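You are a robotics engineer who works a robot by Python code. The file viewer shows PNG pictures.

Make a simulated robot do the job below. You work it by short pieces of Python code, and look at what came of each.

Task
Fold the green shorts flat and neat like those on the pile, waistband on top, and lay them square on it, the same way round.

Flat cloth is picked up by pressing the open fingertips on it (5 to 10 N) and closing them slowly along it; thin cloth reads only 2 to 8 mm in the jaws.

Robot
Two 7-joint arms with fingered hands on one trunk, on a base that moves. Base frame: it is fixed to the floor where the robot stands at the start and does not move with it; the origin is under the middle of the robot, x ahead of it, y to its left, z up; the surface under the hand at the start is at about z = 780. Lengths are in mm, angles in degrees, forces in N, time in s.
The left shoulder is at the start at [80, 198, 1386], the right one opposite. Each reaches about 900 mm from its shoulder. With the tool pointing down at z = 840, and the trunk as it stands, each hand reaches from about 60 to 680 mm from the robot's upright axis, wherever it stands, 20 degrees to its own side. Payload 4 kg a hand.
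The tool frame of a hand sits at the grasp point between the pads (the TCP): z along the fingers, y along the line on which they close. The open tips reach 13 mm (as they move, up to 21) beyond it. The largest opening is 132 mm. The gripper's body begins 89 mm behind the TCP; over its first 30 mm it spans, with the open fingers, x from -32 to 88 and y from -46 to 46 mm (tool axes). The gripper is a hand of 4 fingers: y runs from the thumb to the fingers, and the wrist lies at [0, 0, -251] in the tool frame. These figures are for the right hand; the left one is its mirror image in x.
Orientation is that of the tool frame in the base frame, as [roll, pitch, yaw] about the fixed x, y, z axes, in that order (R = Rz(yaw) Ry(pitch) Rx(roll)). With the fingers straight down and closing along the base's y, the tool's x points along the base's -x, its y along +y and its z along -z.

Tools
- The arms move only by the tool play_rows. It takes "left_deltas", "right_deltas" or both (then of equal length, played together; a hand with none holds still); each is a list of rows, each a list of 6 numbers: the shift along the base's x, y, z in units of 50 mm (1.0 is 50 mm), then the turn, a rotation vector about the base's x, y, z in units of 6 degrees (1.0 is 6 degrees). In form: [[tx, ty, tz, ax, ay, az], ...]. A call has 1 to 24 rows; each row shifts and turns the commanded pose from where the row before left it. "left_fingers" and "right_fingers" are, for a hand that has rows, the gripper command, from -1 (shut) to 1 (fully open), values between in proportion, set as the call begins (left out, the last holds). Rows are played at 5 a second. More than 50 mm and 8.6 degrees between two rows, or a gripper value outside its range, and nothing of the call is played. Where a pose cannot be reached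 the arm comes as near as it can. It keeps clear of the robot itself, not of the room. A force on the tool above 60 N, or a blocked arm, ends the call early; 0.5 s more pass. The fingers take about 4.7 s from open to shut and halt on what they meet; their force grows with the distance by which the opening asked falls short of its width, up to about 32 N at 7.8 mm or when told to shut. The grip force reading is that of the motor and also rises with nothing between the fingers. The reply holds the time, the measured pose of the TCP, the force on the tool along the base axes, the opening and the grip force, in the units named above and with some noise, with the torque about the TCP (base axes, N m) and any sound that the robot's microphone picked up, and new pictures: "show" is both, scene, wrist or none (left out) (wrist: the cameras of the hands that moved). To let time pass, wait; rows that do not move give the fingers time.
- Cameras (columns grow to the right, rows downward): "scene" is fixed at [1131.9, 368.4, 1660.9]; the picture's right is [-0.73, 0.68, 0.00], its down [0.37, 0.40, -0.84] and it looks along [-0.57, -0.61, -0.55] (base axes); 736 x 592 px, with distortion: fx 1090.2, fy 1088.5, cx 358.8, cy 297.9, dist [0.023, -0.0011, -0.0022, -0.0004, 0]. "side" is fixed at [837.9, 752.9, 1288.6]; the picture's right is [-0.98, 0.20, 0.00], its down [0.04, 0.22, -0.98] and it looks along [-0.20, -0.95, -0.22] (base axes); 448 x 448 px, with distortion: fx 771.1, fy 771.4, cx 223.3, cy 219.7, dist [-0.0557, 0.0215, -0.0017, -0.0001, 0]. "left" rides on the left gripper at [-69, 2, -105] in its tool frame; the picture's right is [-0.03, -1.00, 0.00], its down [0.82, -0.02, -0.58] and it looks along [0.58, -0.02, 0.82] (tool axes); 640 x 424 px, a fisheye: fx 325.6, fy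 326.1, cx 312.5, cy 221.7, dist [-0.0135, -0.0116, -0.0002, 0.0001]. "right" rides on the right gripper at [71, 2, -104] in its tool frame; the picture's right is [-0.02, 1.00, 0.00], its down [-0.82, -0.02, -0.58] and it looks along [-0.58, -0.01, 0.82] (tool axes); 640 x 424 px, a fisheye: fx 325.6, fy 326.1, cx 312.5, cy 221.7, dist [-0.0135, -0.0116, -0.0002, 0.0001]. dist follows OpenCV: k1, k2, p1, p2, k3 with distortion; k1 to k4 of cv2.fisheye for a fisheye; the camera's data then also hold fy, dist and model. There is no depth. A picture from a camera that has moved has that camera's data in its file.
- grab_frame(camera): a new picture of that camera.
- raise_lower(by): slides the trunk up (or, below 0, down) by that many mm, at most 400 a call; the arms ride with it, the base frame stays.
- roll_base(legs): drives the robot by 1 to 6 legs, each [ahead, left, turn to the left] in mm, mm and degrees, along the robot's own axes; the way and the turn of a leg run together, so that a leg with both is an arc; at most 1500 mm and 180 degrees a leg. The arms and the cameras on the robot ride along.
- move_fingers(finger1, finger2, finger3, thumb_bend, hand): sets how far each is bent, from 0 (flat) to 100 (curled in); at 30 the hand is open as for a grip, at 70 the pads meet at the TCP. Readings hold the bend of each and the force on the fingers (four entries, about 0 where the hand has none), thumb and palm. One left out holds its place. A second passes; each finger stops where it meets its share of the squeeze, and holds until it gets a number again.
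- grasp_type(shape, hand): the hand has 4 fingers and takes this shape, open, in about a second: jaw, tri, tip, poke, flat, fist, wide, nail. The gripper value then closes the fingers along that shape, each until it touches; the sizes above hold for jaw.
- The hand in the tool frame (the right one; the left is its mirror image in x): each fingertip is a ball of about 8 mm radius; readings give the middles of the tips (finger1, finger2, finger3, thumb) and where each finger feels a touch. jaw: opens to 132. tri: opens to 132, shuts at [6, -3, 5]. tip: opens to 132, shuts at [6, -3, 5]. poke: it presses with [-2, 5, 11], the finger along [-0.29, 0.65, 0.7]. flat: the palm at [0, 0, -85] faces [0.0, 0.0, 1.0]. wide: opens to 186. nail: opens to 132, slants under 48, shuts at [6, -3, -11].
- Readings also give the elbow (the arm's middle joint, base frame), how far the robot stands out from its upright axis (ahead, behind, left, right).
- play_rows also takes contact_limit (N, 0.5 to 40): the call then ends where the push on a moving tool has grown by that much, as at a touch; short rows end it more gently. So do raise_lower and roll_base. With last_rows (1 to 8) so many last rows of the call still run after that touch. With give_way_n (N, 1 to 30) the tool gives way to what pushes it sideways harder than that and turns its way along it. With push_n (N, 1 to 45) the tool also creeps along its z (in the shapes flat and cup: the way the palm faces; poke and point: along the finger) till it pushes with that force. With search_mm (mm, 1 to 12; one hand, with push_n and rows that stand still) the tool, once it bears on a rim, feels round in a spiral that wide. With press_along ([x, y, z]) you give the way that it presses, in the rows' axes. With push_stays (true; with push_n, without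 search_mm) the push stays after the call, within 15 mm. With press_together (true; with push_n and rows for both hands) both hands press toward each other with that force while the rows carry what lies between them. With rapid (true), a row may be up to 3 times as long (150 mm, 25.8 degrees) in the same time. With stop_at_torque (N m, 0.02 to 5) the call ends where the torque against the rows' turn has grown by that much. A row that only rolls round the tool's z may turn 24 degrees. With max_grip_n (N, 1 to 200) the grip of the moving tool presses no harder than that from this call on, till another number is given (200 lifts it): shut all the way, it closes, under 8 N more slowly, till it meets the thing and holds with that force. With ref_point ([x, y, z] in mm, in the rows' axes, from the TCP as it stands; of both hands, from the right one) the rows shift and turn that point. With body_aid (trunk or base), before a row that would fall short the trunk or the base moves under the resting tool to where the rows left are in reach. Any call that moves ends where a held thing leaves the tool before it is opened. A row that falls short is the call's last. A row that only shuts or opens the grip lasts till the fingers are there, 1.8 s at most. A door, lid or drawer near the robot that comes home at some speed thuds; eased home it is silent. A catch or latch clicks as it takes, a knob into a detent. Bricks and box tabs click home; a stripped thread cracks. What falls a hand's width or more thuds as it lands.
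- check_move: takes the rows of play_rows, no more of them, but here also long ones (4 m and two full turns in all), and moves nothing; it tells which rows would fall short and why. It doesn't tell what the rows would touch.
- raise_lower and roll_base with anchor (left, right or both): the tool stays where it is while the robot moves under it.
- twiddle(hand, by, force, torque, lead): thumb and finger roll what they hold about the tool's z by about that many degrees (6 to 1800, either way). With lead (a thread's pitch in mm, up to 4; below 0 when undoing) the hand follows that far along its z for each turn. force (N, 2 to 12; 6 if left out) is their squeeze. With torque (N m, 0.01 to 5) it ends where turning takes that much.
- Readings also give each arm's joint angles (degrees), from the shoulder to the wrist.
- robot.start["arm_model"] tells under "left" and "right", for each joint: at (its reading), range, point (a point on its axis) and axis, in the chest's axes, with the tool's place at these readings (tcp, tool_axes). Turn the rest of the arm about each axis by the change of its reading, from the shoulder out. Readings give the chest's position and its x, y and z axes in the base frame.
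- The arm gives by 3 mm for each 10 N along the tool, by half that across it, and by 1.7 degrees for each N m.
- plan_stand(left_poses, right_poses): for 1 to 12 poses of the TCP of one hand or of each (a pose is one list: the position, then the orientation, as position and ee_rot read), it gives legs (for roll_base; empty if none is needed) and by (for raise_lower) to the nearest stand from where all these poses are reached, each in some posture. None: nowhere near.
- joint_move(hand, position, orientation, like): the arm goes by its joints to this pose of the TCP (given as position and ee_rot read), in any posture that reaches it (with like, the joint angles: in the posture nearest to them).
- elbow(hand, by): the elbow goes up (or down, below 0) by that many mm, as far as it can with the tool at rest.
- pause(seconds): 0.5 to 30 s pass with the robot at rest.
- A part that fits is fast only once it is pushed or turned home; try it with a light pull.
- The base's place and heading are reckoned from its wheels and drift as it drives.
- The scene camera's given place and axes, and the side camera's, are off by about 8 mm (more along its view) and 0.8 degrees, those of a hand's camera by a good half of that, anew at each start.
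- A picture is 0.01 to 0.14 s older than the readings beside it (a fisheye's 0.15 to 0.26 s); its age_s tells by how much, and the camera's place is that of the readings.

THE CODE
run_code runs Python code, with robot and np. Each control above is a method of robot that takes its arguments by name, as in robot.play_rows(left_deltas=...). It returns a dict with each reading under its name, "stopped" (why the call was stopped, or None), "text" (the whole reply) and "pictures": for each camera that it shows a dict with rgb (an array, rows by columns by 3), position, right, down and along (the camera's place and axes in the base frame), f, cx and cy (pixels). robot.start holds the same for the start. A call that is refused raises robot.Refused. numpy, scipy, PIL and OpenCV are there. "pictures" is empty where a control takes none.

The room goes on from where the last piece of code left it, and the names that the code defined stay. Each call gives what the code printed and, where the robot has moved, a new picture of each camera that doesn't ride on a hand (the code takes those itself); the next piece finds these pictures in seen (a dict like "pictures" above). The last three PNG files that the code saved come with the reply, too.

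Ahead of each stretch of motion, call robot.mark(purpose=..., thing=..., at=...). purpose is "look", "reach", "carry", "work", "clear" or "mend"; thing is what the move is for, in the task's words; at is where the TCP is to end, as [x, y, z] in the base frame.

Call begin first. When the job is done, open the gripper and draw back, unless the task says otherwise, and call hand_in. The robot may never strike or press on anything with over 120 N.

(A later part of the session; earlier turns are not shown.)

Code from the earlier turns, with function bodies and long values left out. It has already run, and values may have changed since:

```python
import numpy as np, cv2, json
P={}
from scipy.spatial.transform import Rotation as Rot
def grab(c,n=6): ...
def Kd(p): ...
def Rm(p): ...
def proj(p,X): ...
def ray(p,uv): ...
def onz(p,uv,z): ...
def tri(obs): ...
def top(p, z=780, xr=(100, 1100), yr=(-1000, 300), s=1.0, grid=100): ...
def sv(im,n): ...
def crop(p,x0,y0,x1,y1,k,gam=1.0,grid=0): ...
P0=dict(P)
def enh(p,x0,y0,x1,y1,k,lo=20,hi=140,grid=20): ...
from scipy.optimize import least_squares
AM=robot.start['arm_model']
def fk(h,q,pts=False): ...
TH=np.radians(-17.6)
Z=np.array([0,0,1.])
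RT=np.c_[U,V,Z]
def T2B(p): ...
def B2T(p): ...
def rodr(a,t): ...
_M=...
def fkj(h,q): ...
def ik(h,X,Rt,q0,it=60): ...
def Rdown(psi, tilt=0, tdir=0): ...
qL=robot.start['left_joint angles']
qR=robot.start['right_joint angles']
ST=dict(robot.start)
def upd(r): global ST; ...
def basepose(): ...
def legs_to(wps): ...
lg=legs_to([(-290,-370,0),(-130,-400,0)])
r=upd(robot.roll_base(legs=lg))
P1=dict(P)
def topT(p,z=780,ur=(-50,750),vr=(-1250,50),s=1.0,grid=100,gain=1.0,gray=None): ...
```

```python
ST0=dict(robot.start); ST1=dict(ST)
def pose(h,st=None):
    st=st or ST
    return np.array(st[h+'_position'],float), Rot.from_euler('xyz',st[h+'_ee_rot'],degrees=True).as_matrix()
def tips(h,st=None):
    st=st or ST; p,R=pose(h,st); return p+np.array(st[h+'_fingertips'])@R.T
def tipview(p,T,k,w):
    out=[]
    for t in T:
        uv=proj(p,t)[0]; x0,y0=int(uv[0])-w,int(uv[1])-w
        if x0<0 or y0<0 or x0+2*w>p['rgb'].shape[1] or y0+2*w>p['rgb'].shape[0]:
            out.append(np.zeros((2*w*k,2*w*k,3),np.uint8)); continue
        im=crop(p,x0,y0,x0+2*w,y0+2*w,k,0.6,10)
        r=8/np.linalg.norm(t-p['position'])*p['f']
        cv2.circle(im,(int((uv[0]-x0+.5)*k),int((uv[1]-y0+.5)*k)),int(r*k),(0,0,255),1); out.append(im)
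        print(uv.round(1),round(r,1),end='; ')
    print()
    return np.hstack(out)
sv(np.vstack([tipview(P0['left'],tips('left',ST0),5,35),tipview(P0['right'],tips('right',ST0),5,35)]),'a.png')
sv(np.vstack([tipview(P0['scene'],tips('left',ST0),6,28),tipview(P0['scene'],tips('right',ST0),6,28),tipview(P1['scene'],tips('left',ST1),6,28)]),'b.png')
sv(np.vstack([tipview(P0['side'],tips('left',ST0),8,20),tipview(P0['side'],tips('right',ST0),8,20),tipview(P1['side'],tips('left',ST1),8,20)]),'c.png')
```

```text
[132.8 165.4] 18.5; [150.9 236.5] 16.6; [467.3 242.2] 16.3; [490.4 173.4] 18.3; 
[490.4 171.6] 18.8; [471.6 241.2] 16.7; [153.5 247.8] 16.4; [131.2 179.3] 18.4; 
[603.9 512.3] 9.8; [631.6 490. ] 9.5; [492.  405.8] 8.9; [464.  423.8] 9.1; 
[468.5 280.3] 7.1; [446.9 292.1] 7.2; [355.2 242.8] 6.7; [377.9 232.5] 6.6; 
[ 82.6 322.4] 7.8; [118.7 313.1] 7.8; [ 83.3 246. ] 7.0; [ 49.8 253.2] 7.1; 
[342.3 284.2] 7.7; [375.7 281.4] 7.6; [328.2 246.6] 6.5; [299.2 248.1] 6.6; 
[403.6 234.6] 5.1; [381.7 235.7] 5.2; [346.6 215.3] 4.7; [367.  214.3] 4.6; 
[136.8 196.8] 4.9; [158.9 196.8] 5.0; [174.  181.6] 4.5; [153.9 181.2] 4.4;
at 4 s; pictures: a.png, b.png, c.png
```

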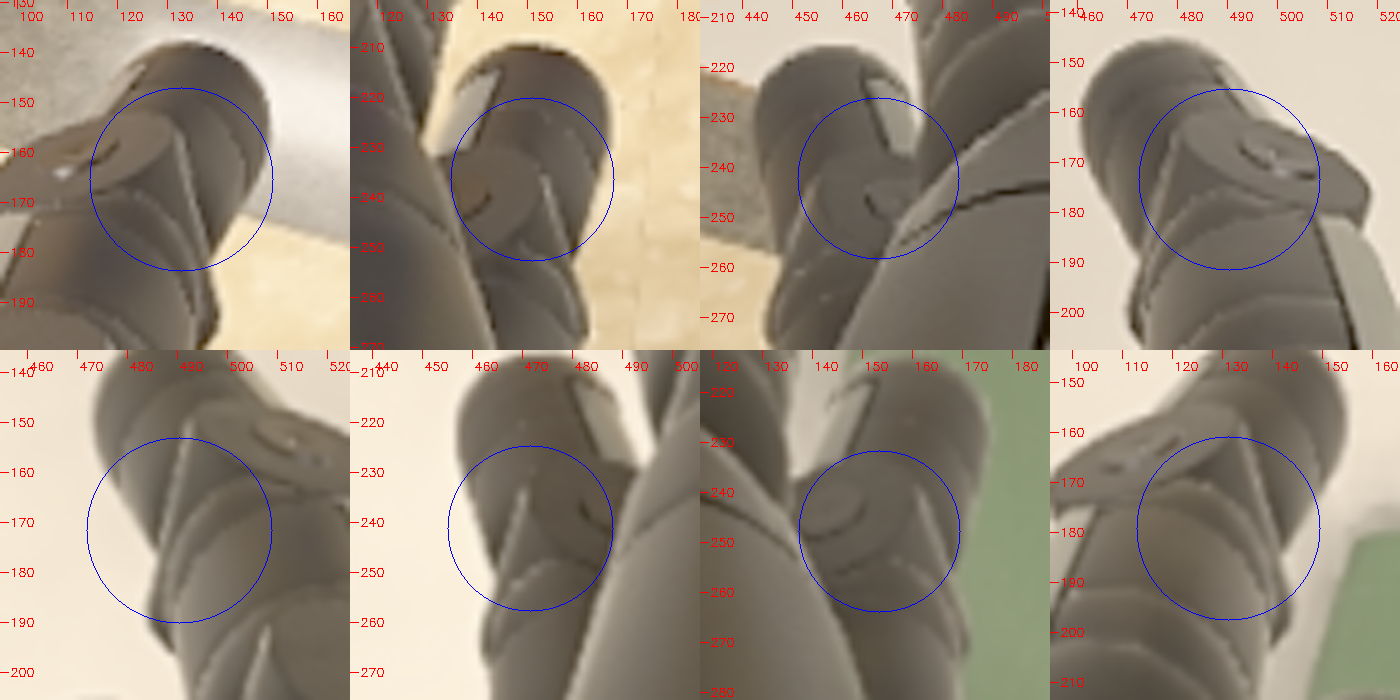

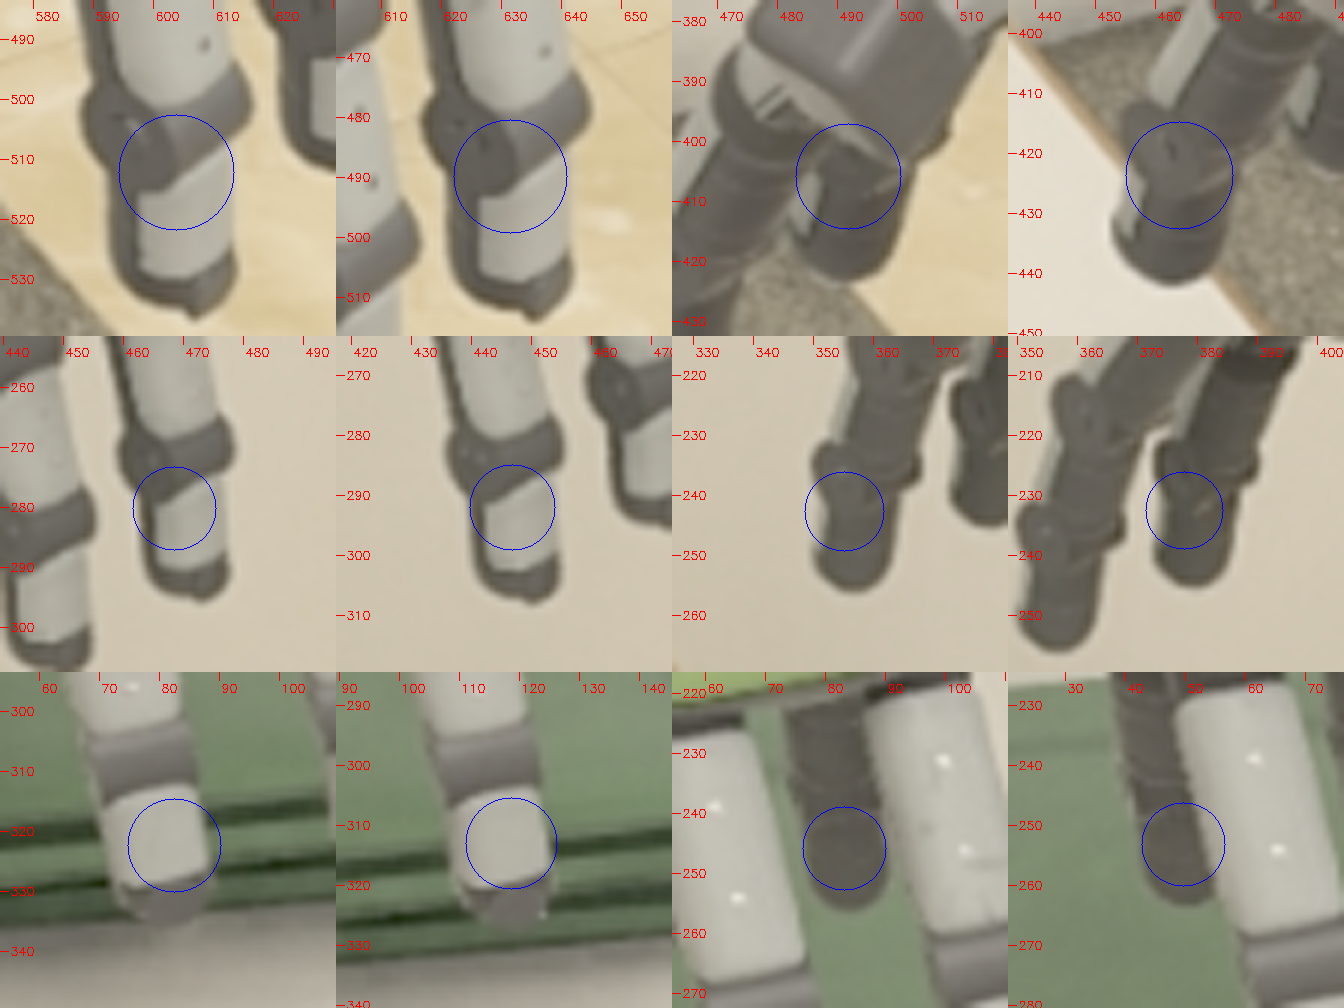

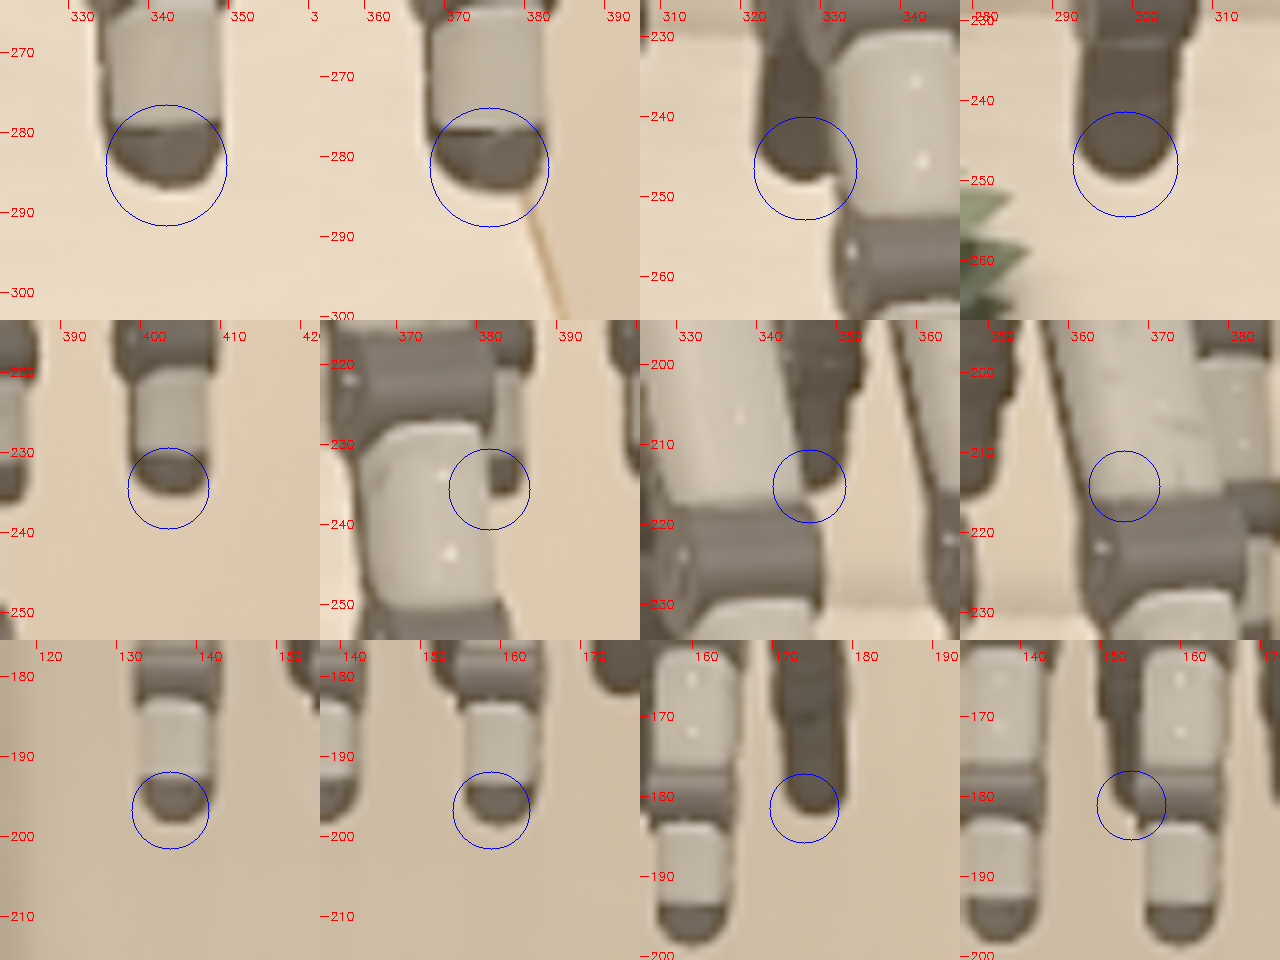

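```python
def patches(lst,k=8,w=14,n=6):
    out=[]
    for p,(x,y) in lst:
        x0,y0=int(x)-w,int(y)-w
        pp=dict(p); pp['rgbf']=np.pad(p['rgbf'],((0,30),(0,30),(0,0)))
        im=crop(pp,x0,y0,x0+2*w,y0+2*w,k,0.6,5)
        cv2.drawMarker(im,(int((x-x0+.5)*k),int((y-y0+.5)*k)),(255,255,0),0,9,1); out.append(im)
    while len(out)%n: out.append(np.zeros_like(out[0]))
    return np.vstack([np.hstack(out[i:i+n]) for i in range(0,len(out),n)])
sv(patches([(P0['left'],(283,174)),(P0['right'],(577,150)),(P0['scene'],(224.5,147.5)),(P1['left'],(604,288)),(P0['side'],(376,230)),(P1['side'],(364,230)),
 (P1['right'],(192.5,101.5)),(P1['left'],(572,231)),(P1['right'],(207,84.5)),(P1['left'],(560,237)),(P1['right'],(321,321)),(P1['left'],(581,32)),
 (P1['right'],(541,73)),(P1['left'],(614,198)),(P1['right'],(383,150)),(P0['left'],(637-4,296)),(P1['right'],(612,301)),(P0['side'],(117,225))]),'a.png')
```

```text
at 4 s; pictures: a.png
```

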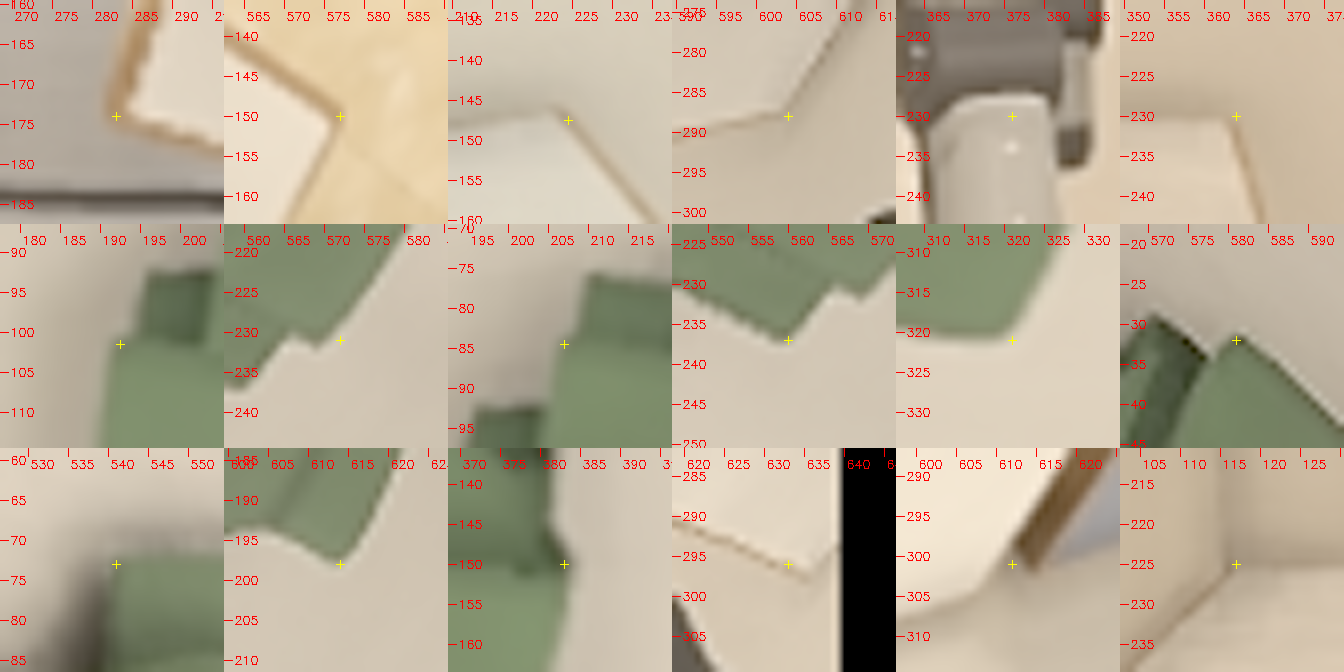

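```python
CAL={c:np.zeros(6) for c in P}; DR={0:np.zeros(3),1:np.zeros(3)}
def corr(p,c,cal=None,dr=None,piv=None):
    # camera correction in the camera's own axes; dr: base drift (x,y,deg) about piv
    k=(cal or CAL)[c]; R0=Rm(p); q=dict(p)
    Rn=Rot.from_rotvec(np.radians(k[3:])).as_matrix()@R0; pos=np.array(p['position'])+k[:3]@R0
    if dr is not None:
        Rz=rodr(Z,np.radians(dr[2])); pos=piv+Rz@(pos-piv)+[dr[0],dr[1],0]; Rn=Rn@Rz.T
    q['position']=pos; q['right'],q['down'],q['along']=Rn; return q
piv1=np.array([172.1,-338.4,0])
def drift(X,dr,piv): return piv+(X-piv)@rodr(Z,np.radians(dr[2])).T+[dr[0],dr[1],0]
tipobs=[(0,'left','left',[(133.5,156),(151,225.7),(458.3,232),(478.6,163)]),(0,'right','right',[(491.3,150),(473,222.6),(159.6,229),(137.7,158.3)]),
 (0,'scene','left',[(602.3,523.5),(631.5,501.5),(490.3,414.3),(462.5,433)]),(0,'scene','right',[(470.3,288.5),(448.3,300.3),(356,249.3),(379.3,239.3)]),
 (1,'scene','left',[(79.3,328.3),(117,319),(83.8,249.5),(48.5,256)]),(0,'side','left',[(342,279.3),(375.7,277),(328,242),(299,243.5)]),(0,'side','right',[(403.8,230.7),None,(346.8,210.7),None]),(1,'side','left',[(137.3,193.5),(159.8,193.5),(175,178),None])]
pts={'FL':[(0,'left',(284,173.7)),(0,'right',(576,150.3))],
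 'FR':[(0,'scene',(223,146.5)),(1,'left',(604,287.8)),(1,'side',(363,230.3)),(0,'left',(635.3,297.3))],
 'hem1':[(0,'scene',(159,238.5)),(0,'side',(278.5,248.5)),(1,'right',(191.8,101.3)),(1,'left',(569,232))],
 'hem2':[(0,'scene',(172,243)),(0,'side',(285,252)),(1,'right',(206.3,84)),(1,'left',(560,237.3))],
 'farfold':[(0,'side',(132.5,255.5)),(1,'right',(320.5,320.5)),(1,'left',(581,31.7)),(0,'right',(59,307.5))],
 'G':[(0,'scene',(274,387)),(0,'side',(293,319)),(0,'right',(182,165)),(0,'left',(590,185)),(1,'left',(357.5,239)),(1,'right',(540.3,72))],
 'H':[(0,'scene',(288,467)),(0,'side',(267,351)),(0,'right',(293,217)),(0,'left',(558,131))],
 'waist':[(0,'scene',(93.5,220.5)),(0,'side',(247,237)),(1,'left',(614,197.7))]}
PP={0:P0,1:P1}; SS={0:ST0,1:ST1}; names=list(pts); cams=['scene','side','left','right']
def resid(x):
    cal={c:x[6*i:6*i+6] for i,c in enumerate(cams)}; dr=x[24:27]; X=x[27:].reshape(-1,3); r=[]
    C={(k,c):corr(PP[k][c],c,cal,dr if (k==1 and c in('left','right')) else None,piv1) for k in (0,1) for c in cams}
    for k,c,h,uvs in tipobs:
        T=tips(h,SS[k]); T=drift(T,dr,piv1) if k==1 else T
        for t,uv in zip(T,uvs):
            if uv: r+=list((proj(C[k,c],t)[0]-uv)/1.2)
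    for n,Xi in zip(names,X):
        for k,c,uv in pts[n]: r+=list((proj(C[k,c],Xi)[0]-uv)/0.8)
    r.append((X[0,2]-X[1,2])/0.5)
    for c in cams: r+=list(cal[c]/([6,6,10,.6,.6,.6] if c in('scene','side') else [4,4,5,.5,.5,.5]))
    r+=list(dr/[8,8,0.7]); return np.array(r)
x0=np.r_[np.zeros(27),np.concatenate([tri([(PP[k][c],uv) for k,c,uv in pts[n]])[0] for n in names])]
so=least_squares(resid,x0,loss='soft_l1'); x=so.x
print(so.cost,len(so.fun)); print(so.fun.round(1))
for i,c in enumerate(cams): CAL[c]=x[6*i:6*i+6]; print(c,CAL[c].round(2))
DR1=x[24:27]; print('drift',DR1.round(2))
for n,Xi in zip(names,x[27:].reshape(-1,3)): print(n,Xi.round(1),B2T(Xi).round(1))
```

```text
14.136414969716746 148
[ 0.2  0.1 -0.6  0.1 -0.3 -0.6  0.3  0.2 -0.4  1.2  0.6 -0.6 -0.9 -0.5
  0.4  0.2  0.2  0.4 -0.5  0.   0.7  0.7  0.2  0.1 -0.6 -0.5 -0.6 -0.5
  0.2  0.  -0.1 -0.2  0.5 -1.4 -0.6 -1.1 -0.2  0.2  1.1  0.5  0.1  0.2
 -0.2 -0.3  0.2  0.2  0.3  0.3 -0.2 -0.3  0.   0.5  0.2 -0.4 -0.2 -0.4
  0.3 -0.  -0.1  0.2 -0.2  0.2 -0.2 -0.2 -0.6 -0.6  0.2  0.1 -0.   0.4
  0.3  0.   0.3  0.   0.2  0.   0.8 -0.2 -0.1  0.2 -0.  -0.1 -0.1  0.
 -0.1  0.2 -1.1  1.   0.1 -0.2  0.2  0.7 -0.2  0.6  0.1  0.2 -1.  -0.2
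 -0.  -0.2 -0.2 -0.3  0.5  0.1  0.4 -0.3  0.2  0.   0.3 -0.  -0.1  0.1
  0.1 -0.4 -0.3  0.3  0.5 -0.4  0.   0.1 -0.   0.9 -0.5  0.6 -0.4  0.5
  0.7  0.1  0.2 -0.4  0.4  0.1 -0.2  0.4  1.2 -1.   0.3 -0.7 -0.1 -0.3
  2.1 -0.4  0.6  0.6  0.1  0.1  0.4 -0.8]
scene [ 5.64 -2.89  5.76 -0.23  0.28  0.41]
side [ 0.65  1.13 -3.88  0.22  0.07 -0.14]
left [ 1.78  4.62 -4.86  0.14 -0.36 -0.05]
right [-1.03  8.3  -1.82  0.28  0.32  0.06]
drift [ 1.06  3.21 -0.59]
FL [418.1  -1.1 778.2] [-6.000e-01 -1.300e+00  7.782e+02]
FR [   42.6 -1189.6   778.2] [ 9.0000e-01 -1.2477e+03  7.7820e+02]
hem1 [ 361.1 -919.1  816.5] [ 222.8 -893.6  816.5]
hem2 [ 351.7 -899.   813.2] [ 207.7 -877.3  813.2]
farfold [ 705.  -902.9  822.7] [ 545.6 -774.2  822.7]
G [ 441.9 -537.3  787.4] [ 184.3 -505.3  787.4]
H [ 523.5 -409.   783.3] [ 223.3 -358.2  783.3]
waist [  409.7 -1030.7   819.8] [ 302.8 -985.2  819.8]
at 4 s; pictures: none, as the robot has not moved
```

```python
DRF=dict(dr=DR1.copy(),piv=piv1.copy())
def fix(p,c):
    q=corr(p,c)
    if c in('scene','side'):
        dr,piv=DRF['dr'],DRF['piv']; Rz=rodr(Z,np.radians(-dr[2]))
        q['position']=piv+Rz@(q['position']-[dr[0],dr[1],0]-piv)
        q['right'],q['down'],q['along']=Rm(q)@Rz.T
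    return q
C={}
def look(cs=('scene','side','left','right'),n=8):
    for c in cs: C[c]=fix(grab(c,n),c)
S=fix(P0['scene'],'scene'); D=fix(P0['side'],'side'); Lc=fix(P1['left'],'left')
def tt(*o):
    X,e=tri(o); return B2T(X).round(0).tolist(),e
print('f1 tip',tt((S,(139,490)),(Lc,(275,93))),tt((D,(168,338)),(Lc,(275,93))))
print('f1 line end',tt((S,(163.5,509)),(Lc,(241,111))))
print('f2 corner',tt((S,(96,440)),(Lc,(375,78))),tt((D,(166.5,319)),(Lc,(375,78))))
print('f2 edge pt',tt((S,(102,452)),(Lc,(349,79))))
print('f2 line end',tt((S,(111,415)),(Lc,(389,105))))
print('ridge top',tt((S,(128,385)),(Lc,(390,127))),tt((D,(187,282)),(Lc,(390,127))))
print('mid fold',tt((S,(138,436)),(Lc,(318,115.5))),tt((D,(183,308)),(Lc,(318,115.5))))
print('dimple',tt((S,(202,448)),(Lc,(265,160))))
# epipolar helper
def epi(pa,uva,pb,im,x0,y0,k,zs=range(780,881,20)):
    for z in zs:
        X=onz(pa,uva,z); u=proj(pb,X)[0]; c=(int((u[0]-x0+.5)*k),int((u[1]-y0+.5)*k)); cv2.circle(im,c,2,(255,0,0),-1); cv2.putText(im,str(z-780),(c[0]+3,c[1]),0,0.35,(0,0,255),1)
im=enh(S,85,355,235,545,6.5)
for uv in [(275,93),(241,111),(284,113),(375,78),(349,79),(389,105),(360,101),(336,118),(290,117),(260,120),(318,115),(362,124)]: epi(Lc,[uv],S,im,85,355,6.5)
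sv(im,'a.png')
```

```text
f1 tip ([397.0, -387.0, 787.0], [1.4, 1.4]) ([398.0, -387.0, 787.0], [0.8, 0.8])
f1 line end ([377.0, -345.0, 788.0], [0.9, 0.9])
f2 corner ([420.0, -503.0, 780.0], [0.5, 0.5]) ([421.0, -504.0, 779.0], [0.6, 0.6])
f2 edge pt ([418.0, -472.0, 786.0], [0.5, 0.5])
f2 line end ([394.0, -519.0, 801.0], [0.9, 0.9])
ridge top ([374.0, -514.0, 841.0], [4.7, 4.7]) ([382.0, -510.0, 851.0], [0.1, 0.1])
mid fold ([381.0, -437.0, 824.0], [1.4, 1.4]) ([380.0, -437.0, 825.0], [2.2, 2.2])
dimple ([324.0, -379.0, 828.0], [5.1, 5.1])
at 4 s; pictures: a.png
```

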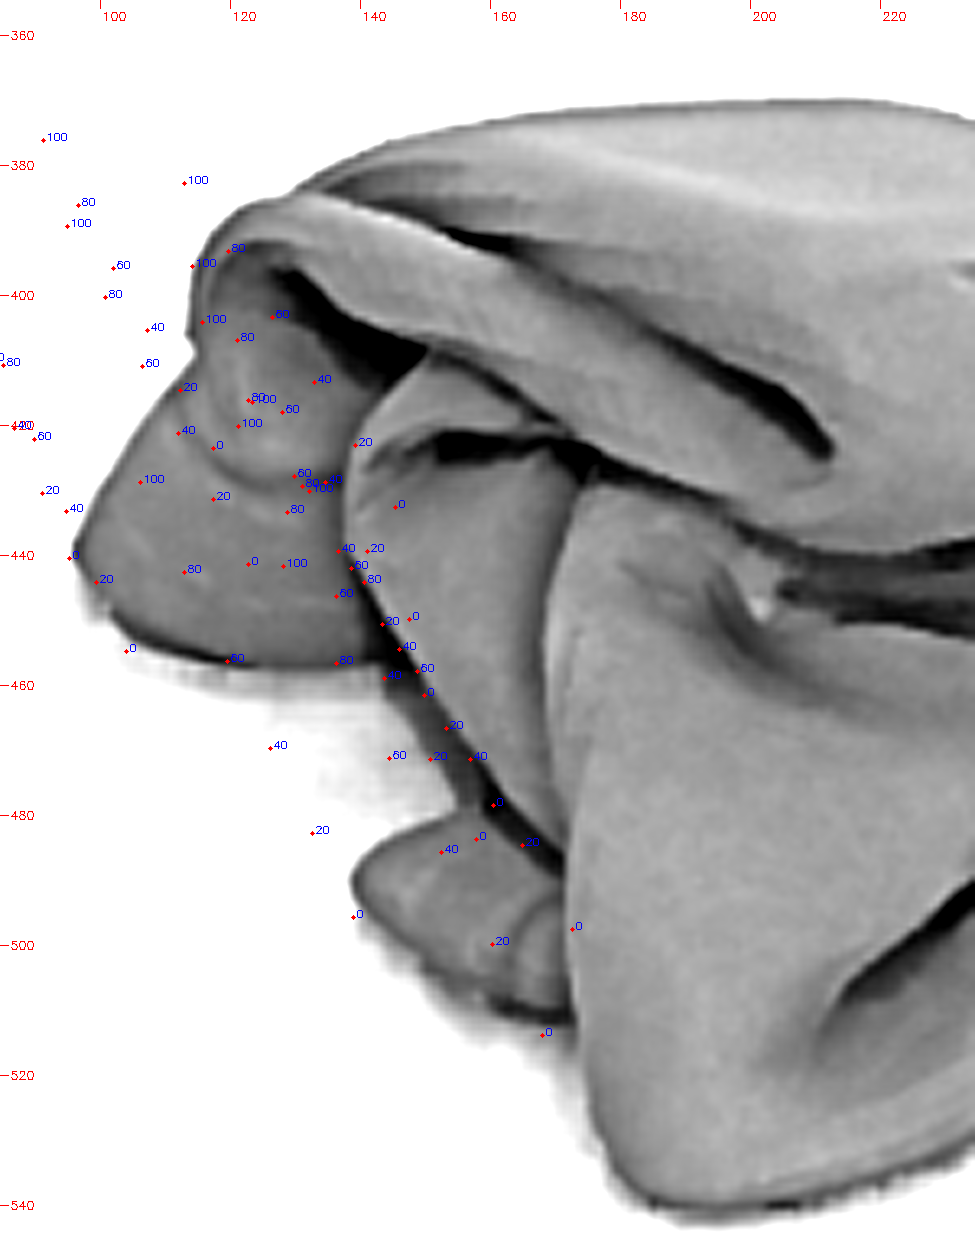

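```python
from scipy.spatial.transform import Slerp, RotationSpline
from scipy.interpolate import CubicSpline, PchipInterpolator
TZ=778.0
def poseT(h,st=None):
    p,R=pose(h,st); return B2T(p), RT.T@R
def W(p,psi=None,tilt=0,tdir=0,R=None): return (np.array(p,float), R if R is not None else Rdown(psi,tilt,tdir))
def desc(h):
    p,R=poseT(h); return '%s T%s x=%s z=%s w=%.1f gf=%.1f F=%s ff=%s q=%s'%(h,p.round(1).tolist(),R[:,0].round(2).tolist(),R[:,2].round(2).tolist(),ST[h+'_grip_width'],ST[h+'_gripper_force'],(np.array(ST[h+'_force'])@RT).round(1).tolist(),ST[h+'_finger forces'],np.round(ST[h+'_joint angles']).astype(int).tolist())
def status():
    print('t',ST['clock'],'stopped',ST['stopped'],'base',B2T([*basepose()[:2],0])[:2].round(0),round(basepose()[2]-np.degrees(TH),1),'chest z',ST['chest position'][2]); print(desc('left')); print(desc('right'))
def path(start,wps,ts,n,ease=True):
    ps=np.array([start[0]]+[w[0] for w in wps]); Rs=Rot.from_matrix([start[1]]+[w[1] for w in wps])
    s=np.linspace(0,1,n+1)
    if ease: s=0.5*s+0.5*(0.5-0.5*np.cos(np.pi*s))
    s=np.clip(s,0,1)
    pp=PchipInterpolator(ts,ps)(s) if len(ps)>2 else ps[0]+s[:,None]*(ps[1]-ps[0])
    return pp,Slerp(ts,Rs)(s)
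def torows(pp,RR):
    d=np.diff(pp,axis=0)@RT.T/50; a=np.degrees((RR[1:]*RR[:-1].inv()).as_rotvec())@RT.T/6
    return np.c_[d,a]
def plan(left=None,right=None,step=40,ang=7.5,n=None,ts=None,ease=True,start=None):
    hs={h:w for h,w in (('left',left),('right',right)) if w}
    st={h:(start[h] if start and h in start else poseT(h)) for h in hs}; TS={}; N=1
    for h,w in hs.items():
        a=[st[h]]+list(w)
        c=np.array([max(np.linalg.norm(a[i+1][0]-a[i][0])/step,np.degrees(Rot.from_matrix(a[i+1][1]@a[i][1].T).magnitude())/ang,1e-3) for i in range(len(w))])
        TS[h]=c
    if len(hs)==2 and len(TS['left'])==len(TS['right']):
        c=np.maximum(TS['left'],TS['right']); TS={h:c for h in hs}
    N=n or int(np.ceil(max(c.sum() for c in TS.values())*(1.15 if ease else 1)))
    while True:
        out={};PT={}
        for h in hs:
            t=np.r_[0,np.cumsum(TS[h])]/TS[h].sum() if ts is None else np.array(ts,float); t[-1]=1
            PT[h]=path(st[h],hs[h],t,N,ease); out[h]=torows(*PT[h])
        if all(np.linalg.norm(r[:,:3],axis=1).max()<0.99 and np.linalg.norm(r[:,3:],axis=1).max()<1.42 for r in out.values()): break
        N+=1
    plan.last=PT
    return out
def check(rows):
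    n=len(next(iter(rows.values()))); k=int(np.ceil(n/24)); kw={}
    for h,r in rows.items():
        if k>1:
            rr=[]
            for i in range(0,n,k):
                b=r[i:i+k]; Rr=Rot.identity()
                for x in b: Rr=Rot.from_rotvec(np.radians(x[3:]*6))*Rr
                rr.append(np.r_[b[:,:3].sum(0),np.degrees(Rr.as_rotvec())/6])
            r=np.array(rr)
        kw[h+'_deltas']=r.tolist()
    print(n,'rows;',robot.check_move(**kw)['text'])
def play(rows,lf=None,rf=None,quiet=False,**kw):
    n=len(next(iter(rows.values()))); k=int(np.ceil(n/24)); m=int(np.ceil(n/k))
    for i in range(0,n,m):
        a={h+'_deltas':r[i:i+m].tolist() for h,r in rows.items()}
        if lf is not None: a['left_fingers']=lf
        if rf is not None: a['right_fingers']=rf
        r=upd(robot.play_rows(**a,**kw))
        if r['stopped']: print('STOPPED',r['stopped']); break
    extra=[l for l in r['text'].split('\n') if not l.startswith(('left_','right_','clock','trunk travel','robot x','stands out','chest'))]
    if extra: print('\n'.join(extra))
    if not quiet: status()
    return r
def gw(w): return float(np.clip(w/66-1,-1,1))
def mark(purpose,thing,pT): robot.mark(purpose=purpose,thing=thing,at=T2B(pT).round(0).tolist())
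rows=plan(left=[W([410,-330,1000],200),W([405,-300,930],222)],right=[W([350,-610,990],245),W([412,-490,905],283)])
check(rows)
```

```text
16 rows; every row is in reach
left fingertips at the last pose, as now bent (base frame): [[698.0, -331.0, 927.0], [665.0, -346.0, 927.0], [726.0, -481.0, 927.0], [759.0, -466.0, 927.0]]
right fingertips at the last pose, as now bent (base frame): [[586.0, -602.0, 901.0], [589.0, -566.0, 901.0], [737.0, -577.0, 902.0], [734.0, -613.0, 902.0]]
at 4 s; pictures: scene, side
```

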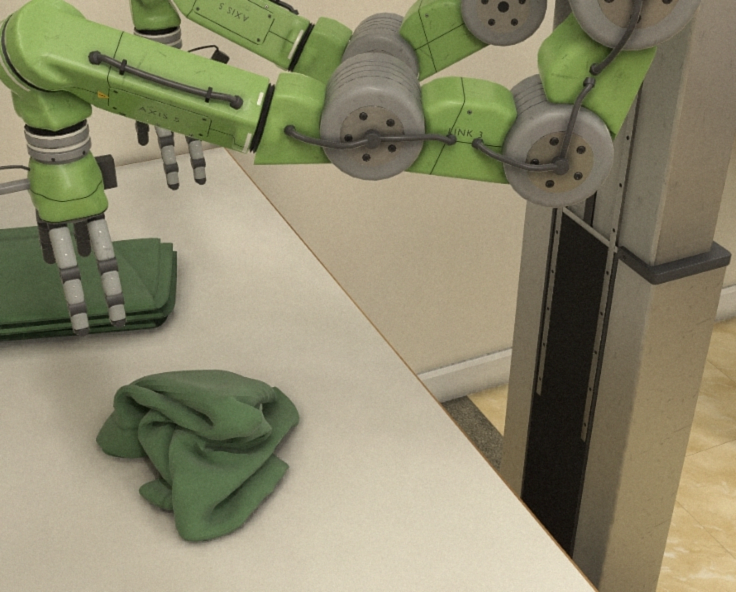

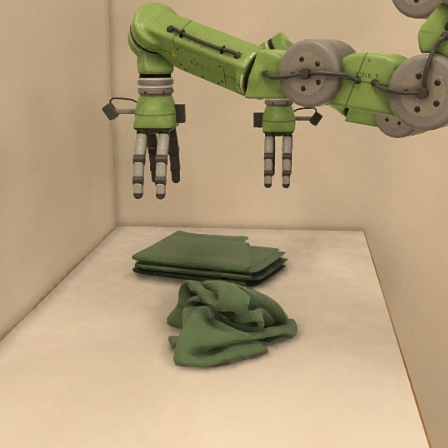

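```python
mark('reach','waistband of the green shorts',[412,-490,905])
play(rows,lf=gw(44),rf=gw(44))
print(ST['left_fingertips'],ST['right_fingertips'])
look(n=12)
sv(crop(C['left'],0,0,640,424,2,0.8),'a.png'); sv(crop(C['right'],0,0,640,424,2,0.8),'b.png')
```

```text
left joints allow a turn about the tool's z of: [100.0, -260.0]
right joints allow a turn about the tool's z of: [220.0, -140.0]
t 8.8 stopped None base [-133. -397.] 0.2 chest z 1386.0
left T[401.8, -298.4, 931.2] x=[-0.74, -0.67, -0.0] z=[-0.0, 0.0, -1.0] w=44.3 gf=0.0 F=[1.0, 0.6, 0.1] ff=[0.0, 0.0, 0.0, 0.0, 0.0, 0.0] q=[-13, -1, 58, 44, 135, 127, -80]
right T[409.3, -488.9, 906.4] x=[0.22, -0.97, -0.0] z=[-0.0, 0.0, -1.0] w=43.6 gf=0.1 F=[0.0, 0.2, -0.1] ff=[0.0, 0.0, 0.0, 0.0, 0.0, 0.1] q=[-12, 2, 54, 42, 139, 121, -42]
[[-18.0, 29.0, 5.1], [17.8, 29.0, 5.3], [17.4, -28.8, 5.4], [-19.0, -30.4, 4.9]] [[17.7, 30.1, 4.8], [-18.3, 30.6, 5.2], [-18.6, -29.6, 4.7], [17.6, -29.8, 3.8]]
at 9 s; pictures: scene, side, a.png, b.png
```

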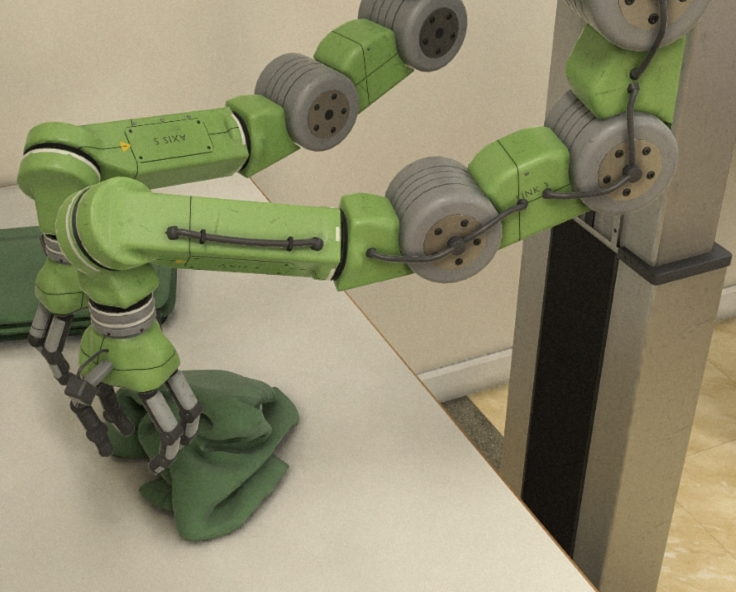

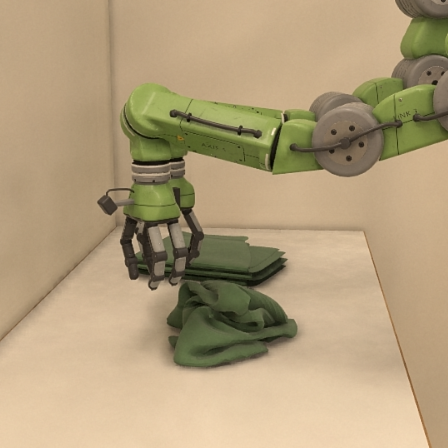

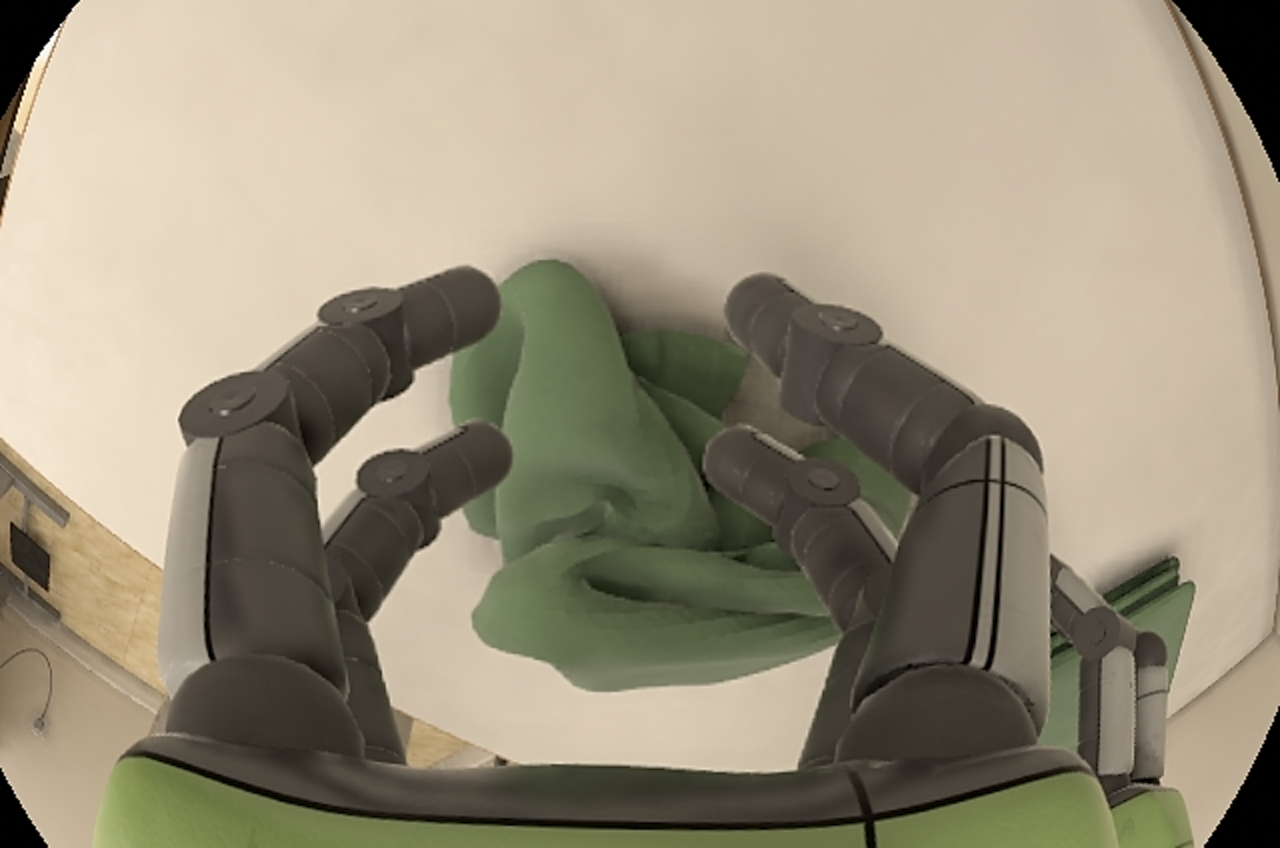

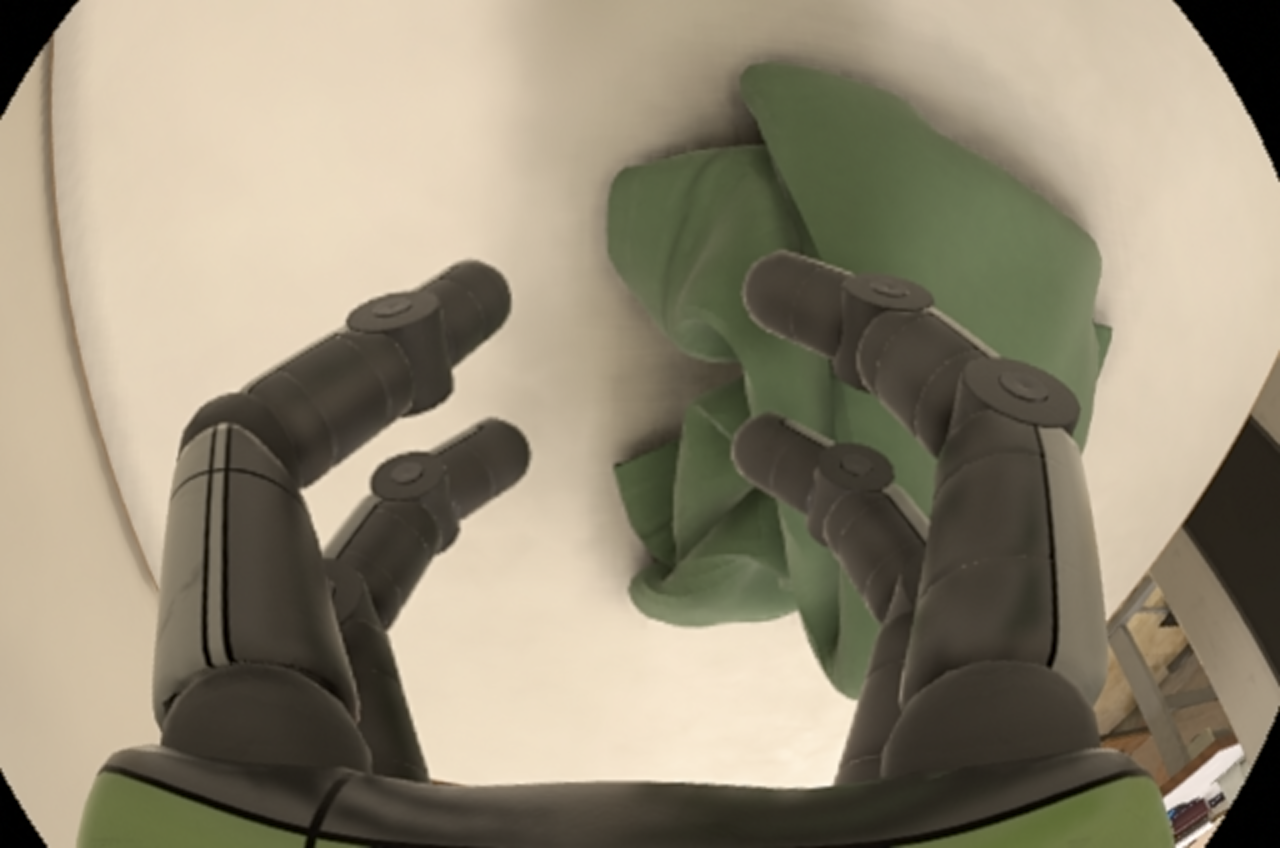

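```python
look(('left','right'),24); C2=dict(C)
sv(enh(C['right'],290,20,450,200,6,20,130),'a.png'); sv(enh(C['right'],290,180,420,320,8,10,110),'b.png'); sv(enh(C['left'],280,140,420,280,8,10,110),'c.png')
```

```text
at 9 s; pictures: a.png, b.png, c.png
```

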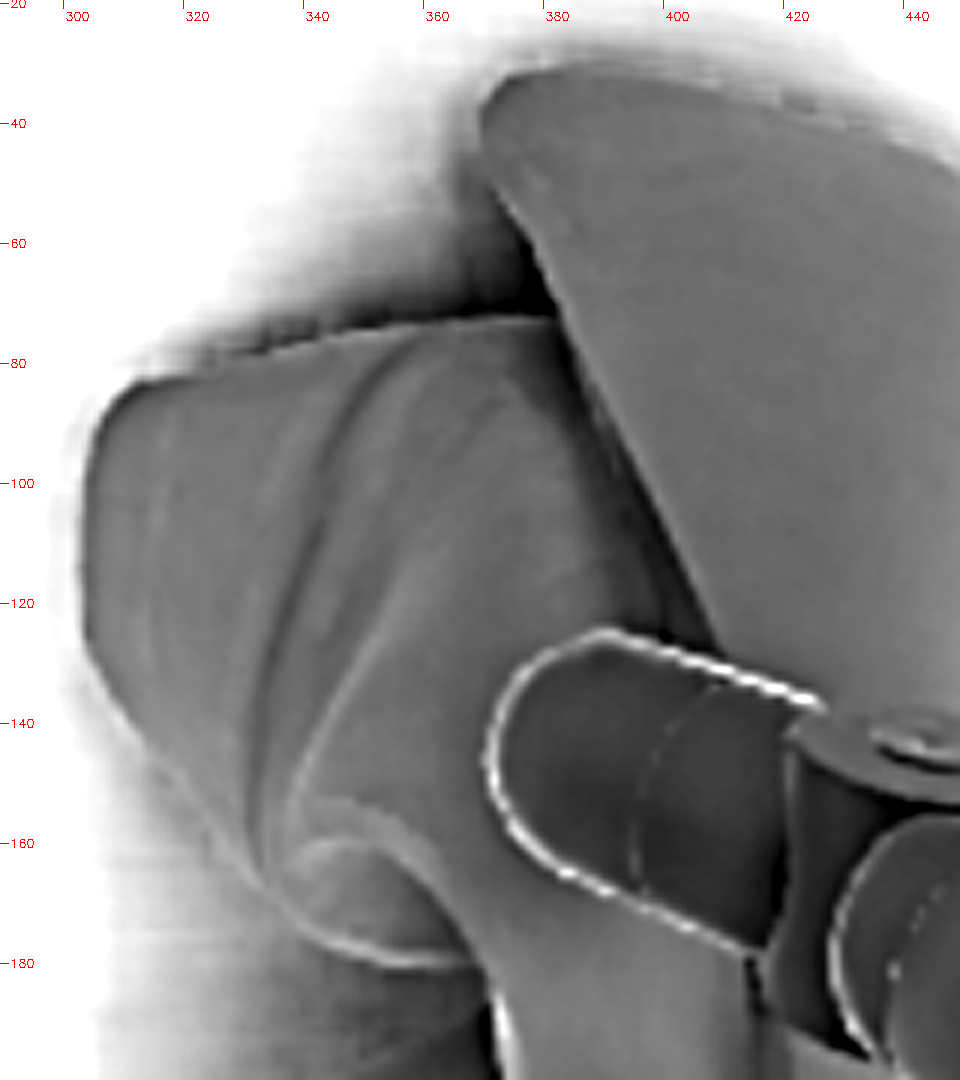

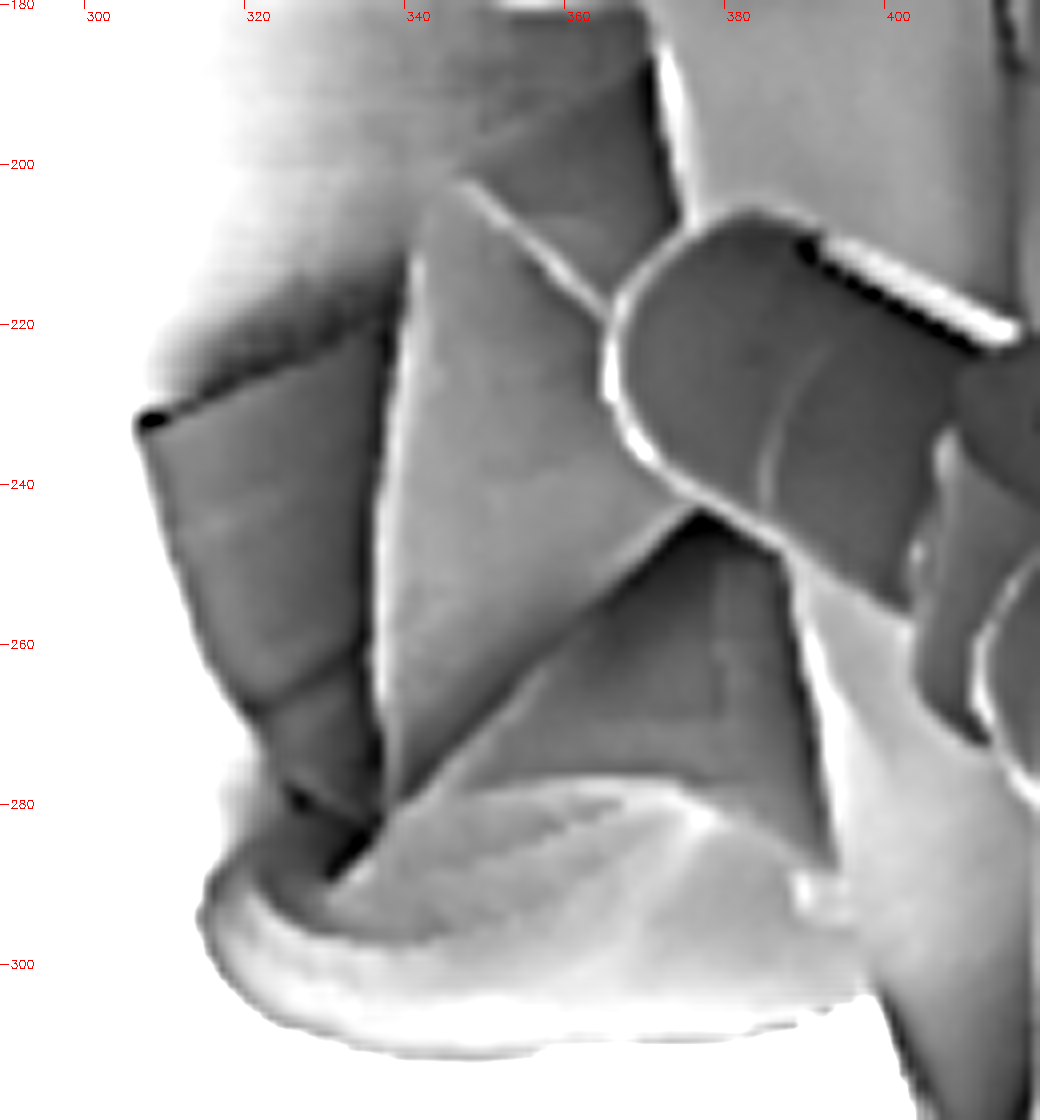

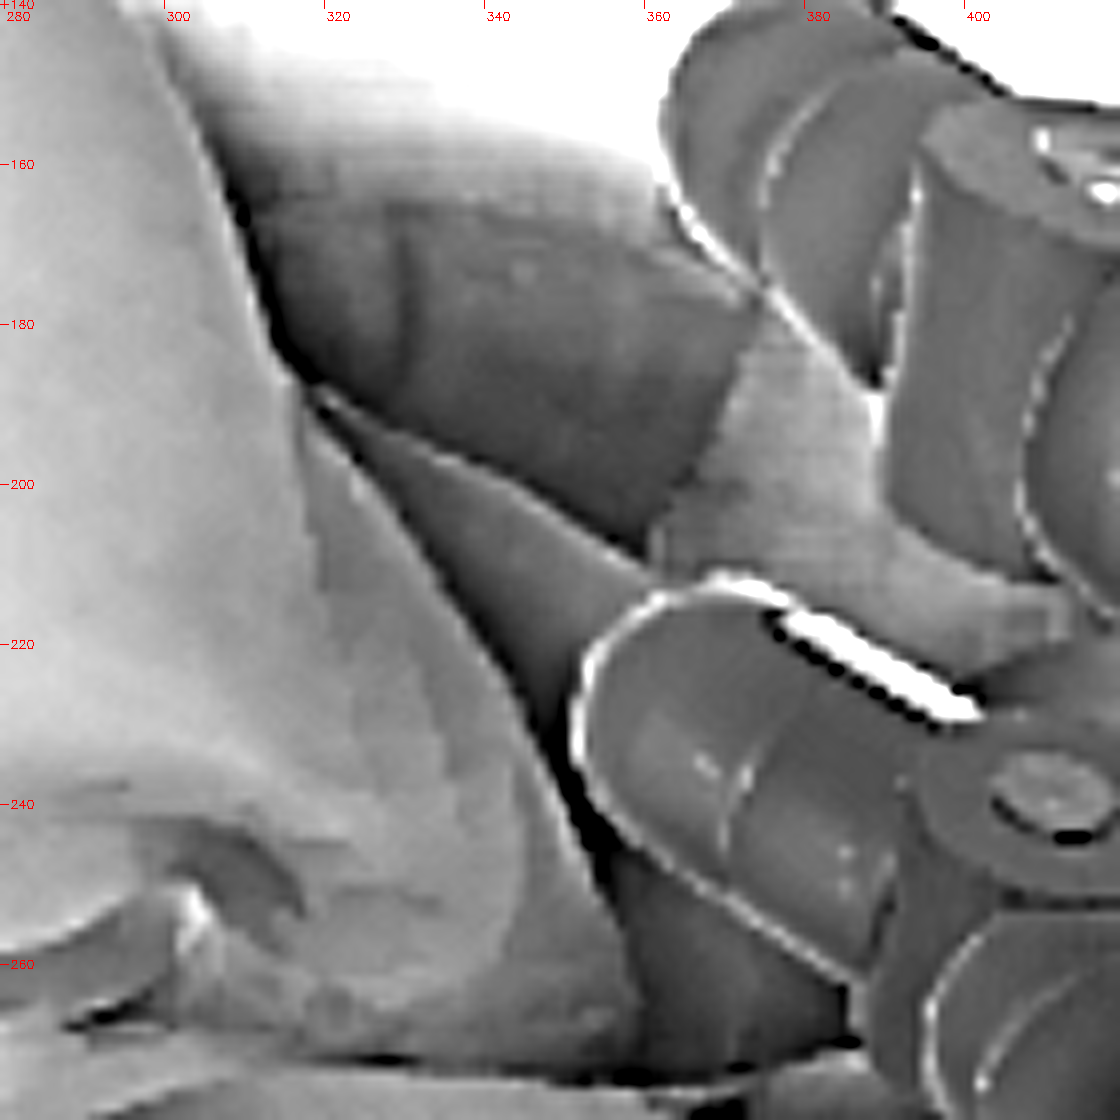

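```python
ims=[topT(p,786,(320,440),(-430,-290),5,20,gray=(10,110)) for p in (C2['left'],C2['right'],Lc,S)]
sv(np.vstack([np.hstack(ims[:2]),np.hstack(ims[2:])]),'a.png')
L2,R2=C2['left'],C2['right']
print('tip',tt((L2,(374,177)),(R2,(307,232))),tt((Lc,(274,93)),(R2,(307,232))))
print('line end',tt((L2,(329,165)),(R2,(321,268))))
print('cusp',tt((L2,(318,189)),(R2,(338,280))),tt((L2,(318,189)),(Lc,(238,126))))
```

```text
tip ([396.0, -383.0, 791.0], [0.2, 0.2]) ([398.0, -386.0, 794.0], [1.9, 1.9])
line end ([376.0, -345.0, 793.0], [1.1, 1.1])
cusp ([360.0, -348.0, 809.0], [0.1, 0.1]) ([364.0, -346.0, 814.0], [1.7, 1.7])
at 9 s; pictures: a.png
```

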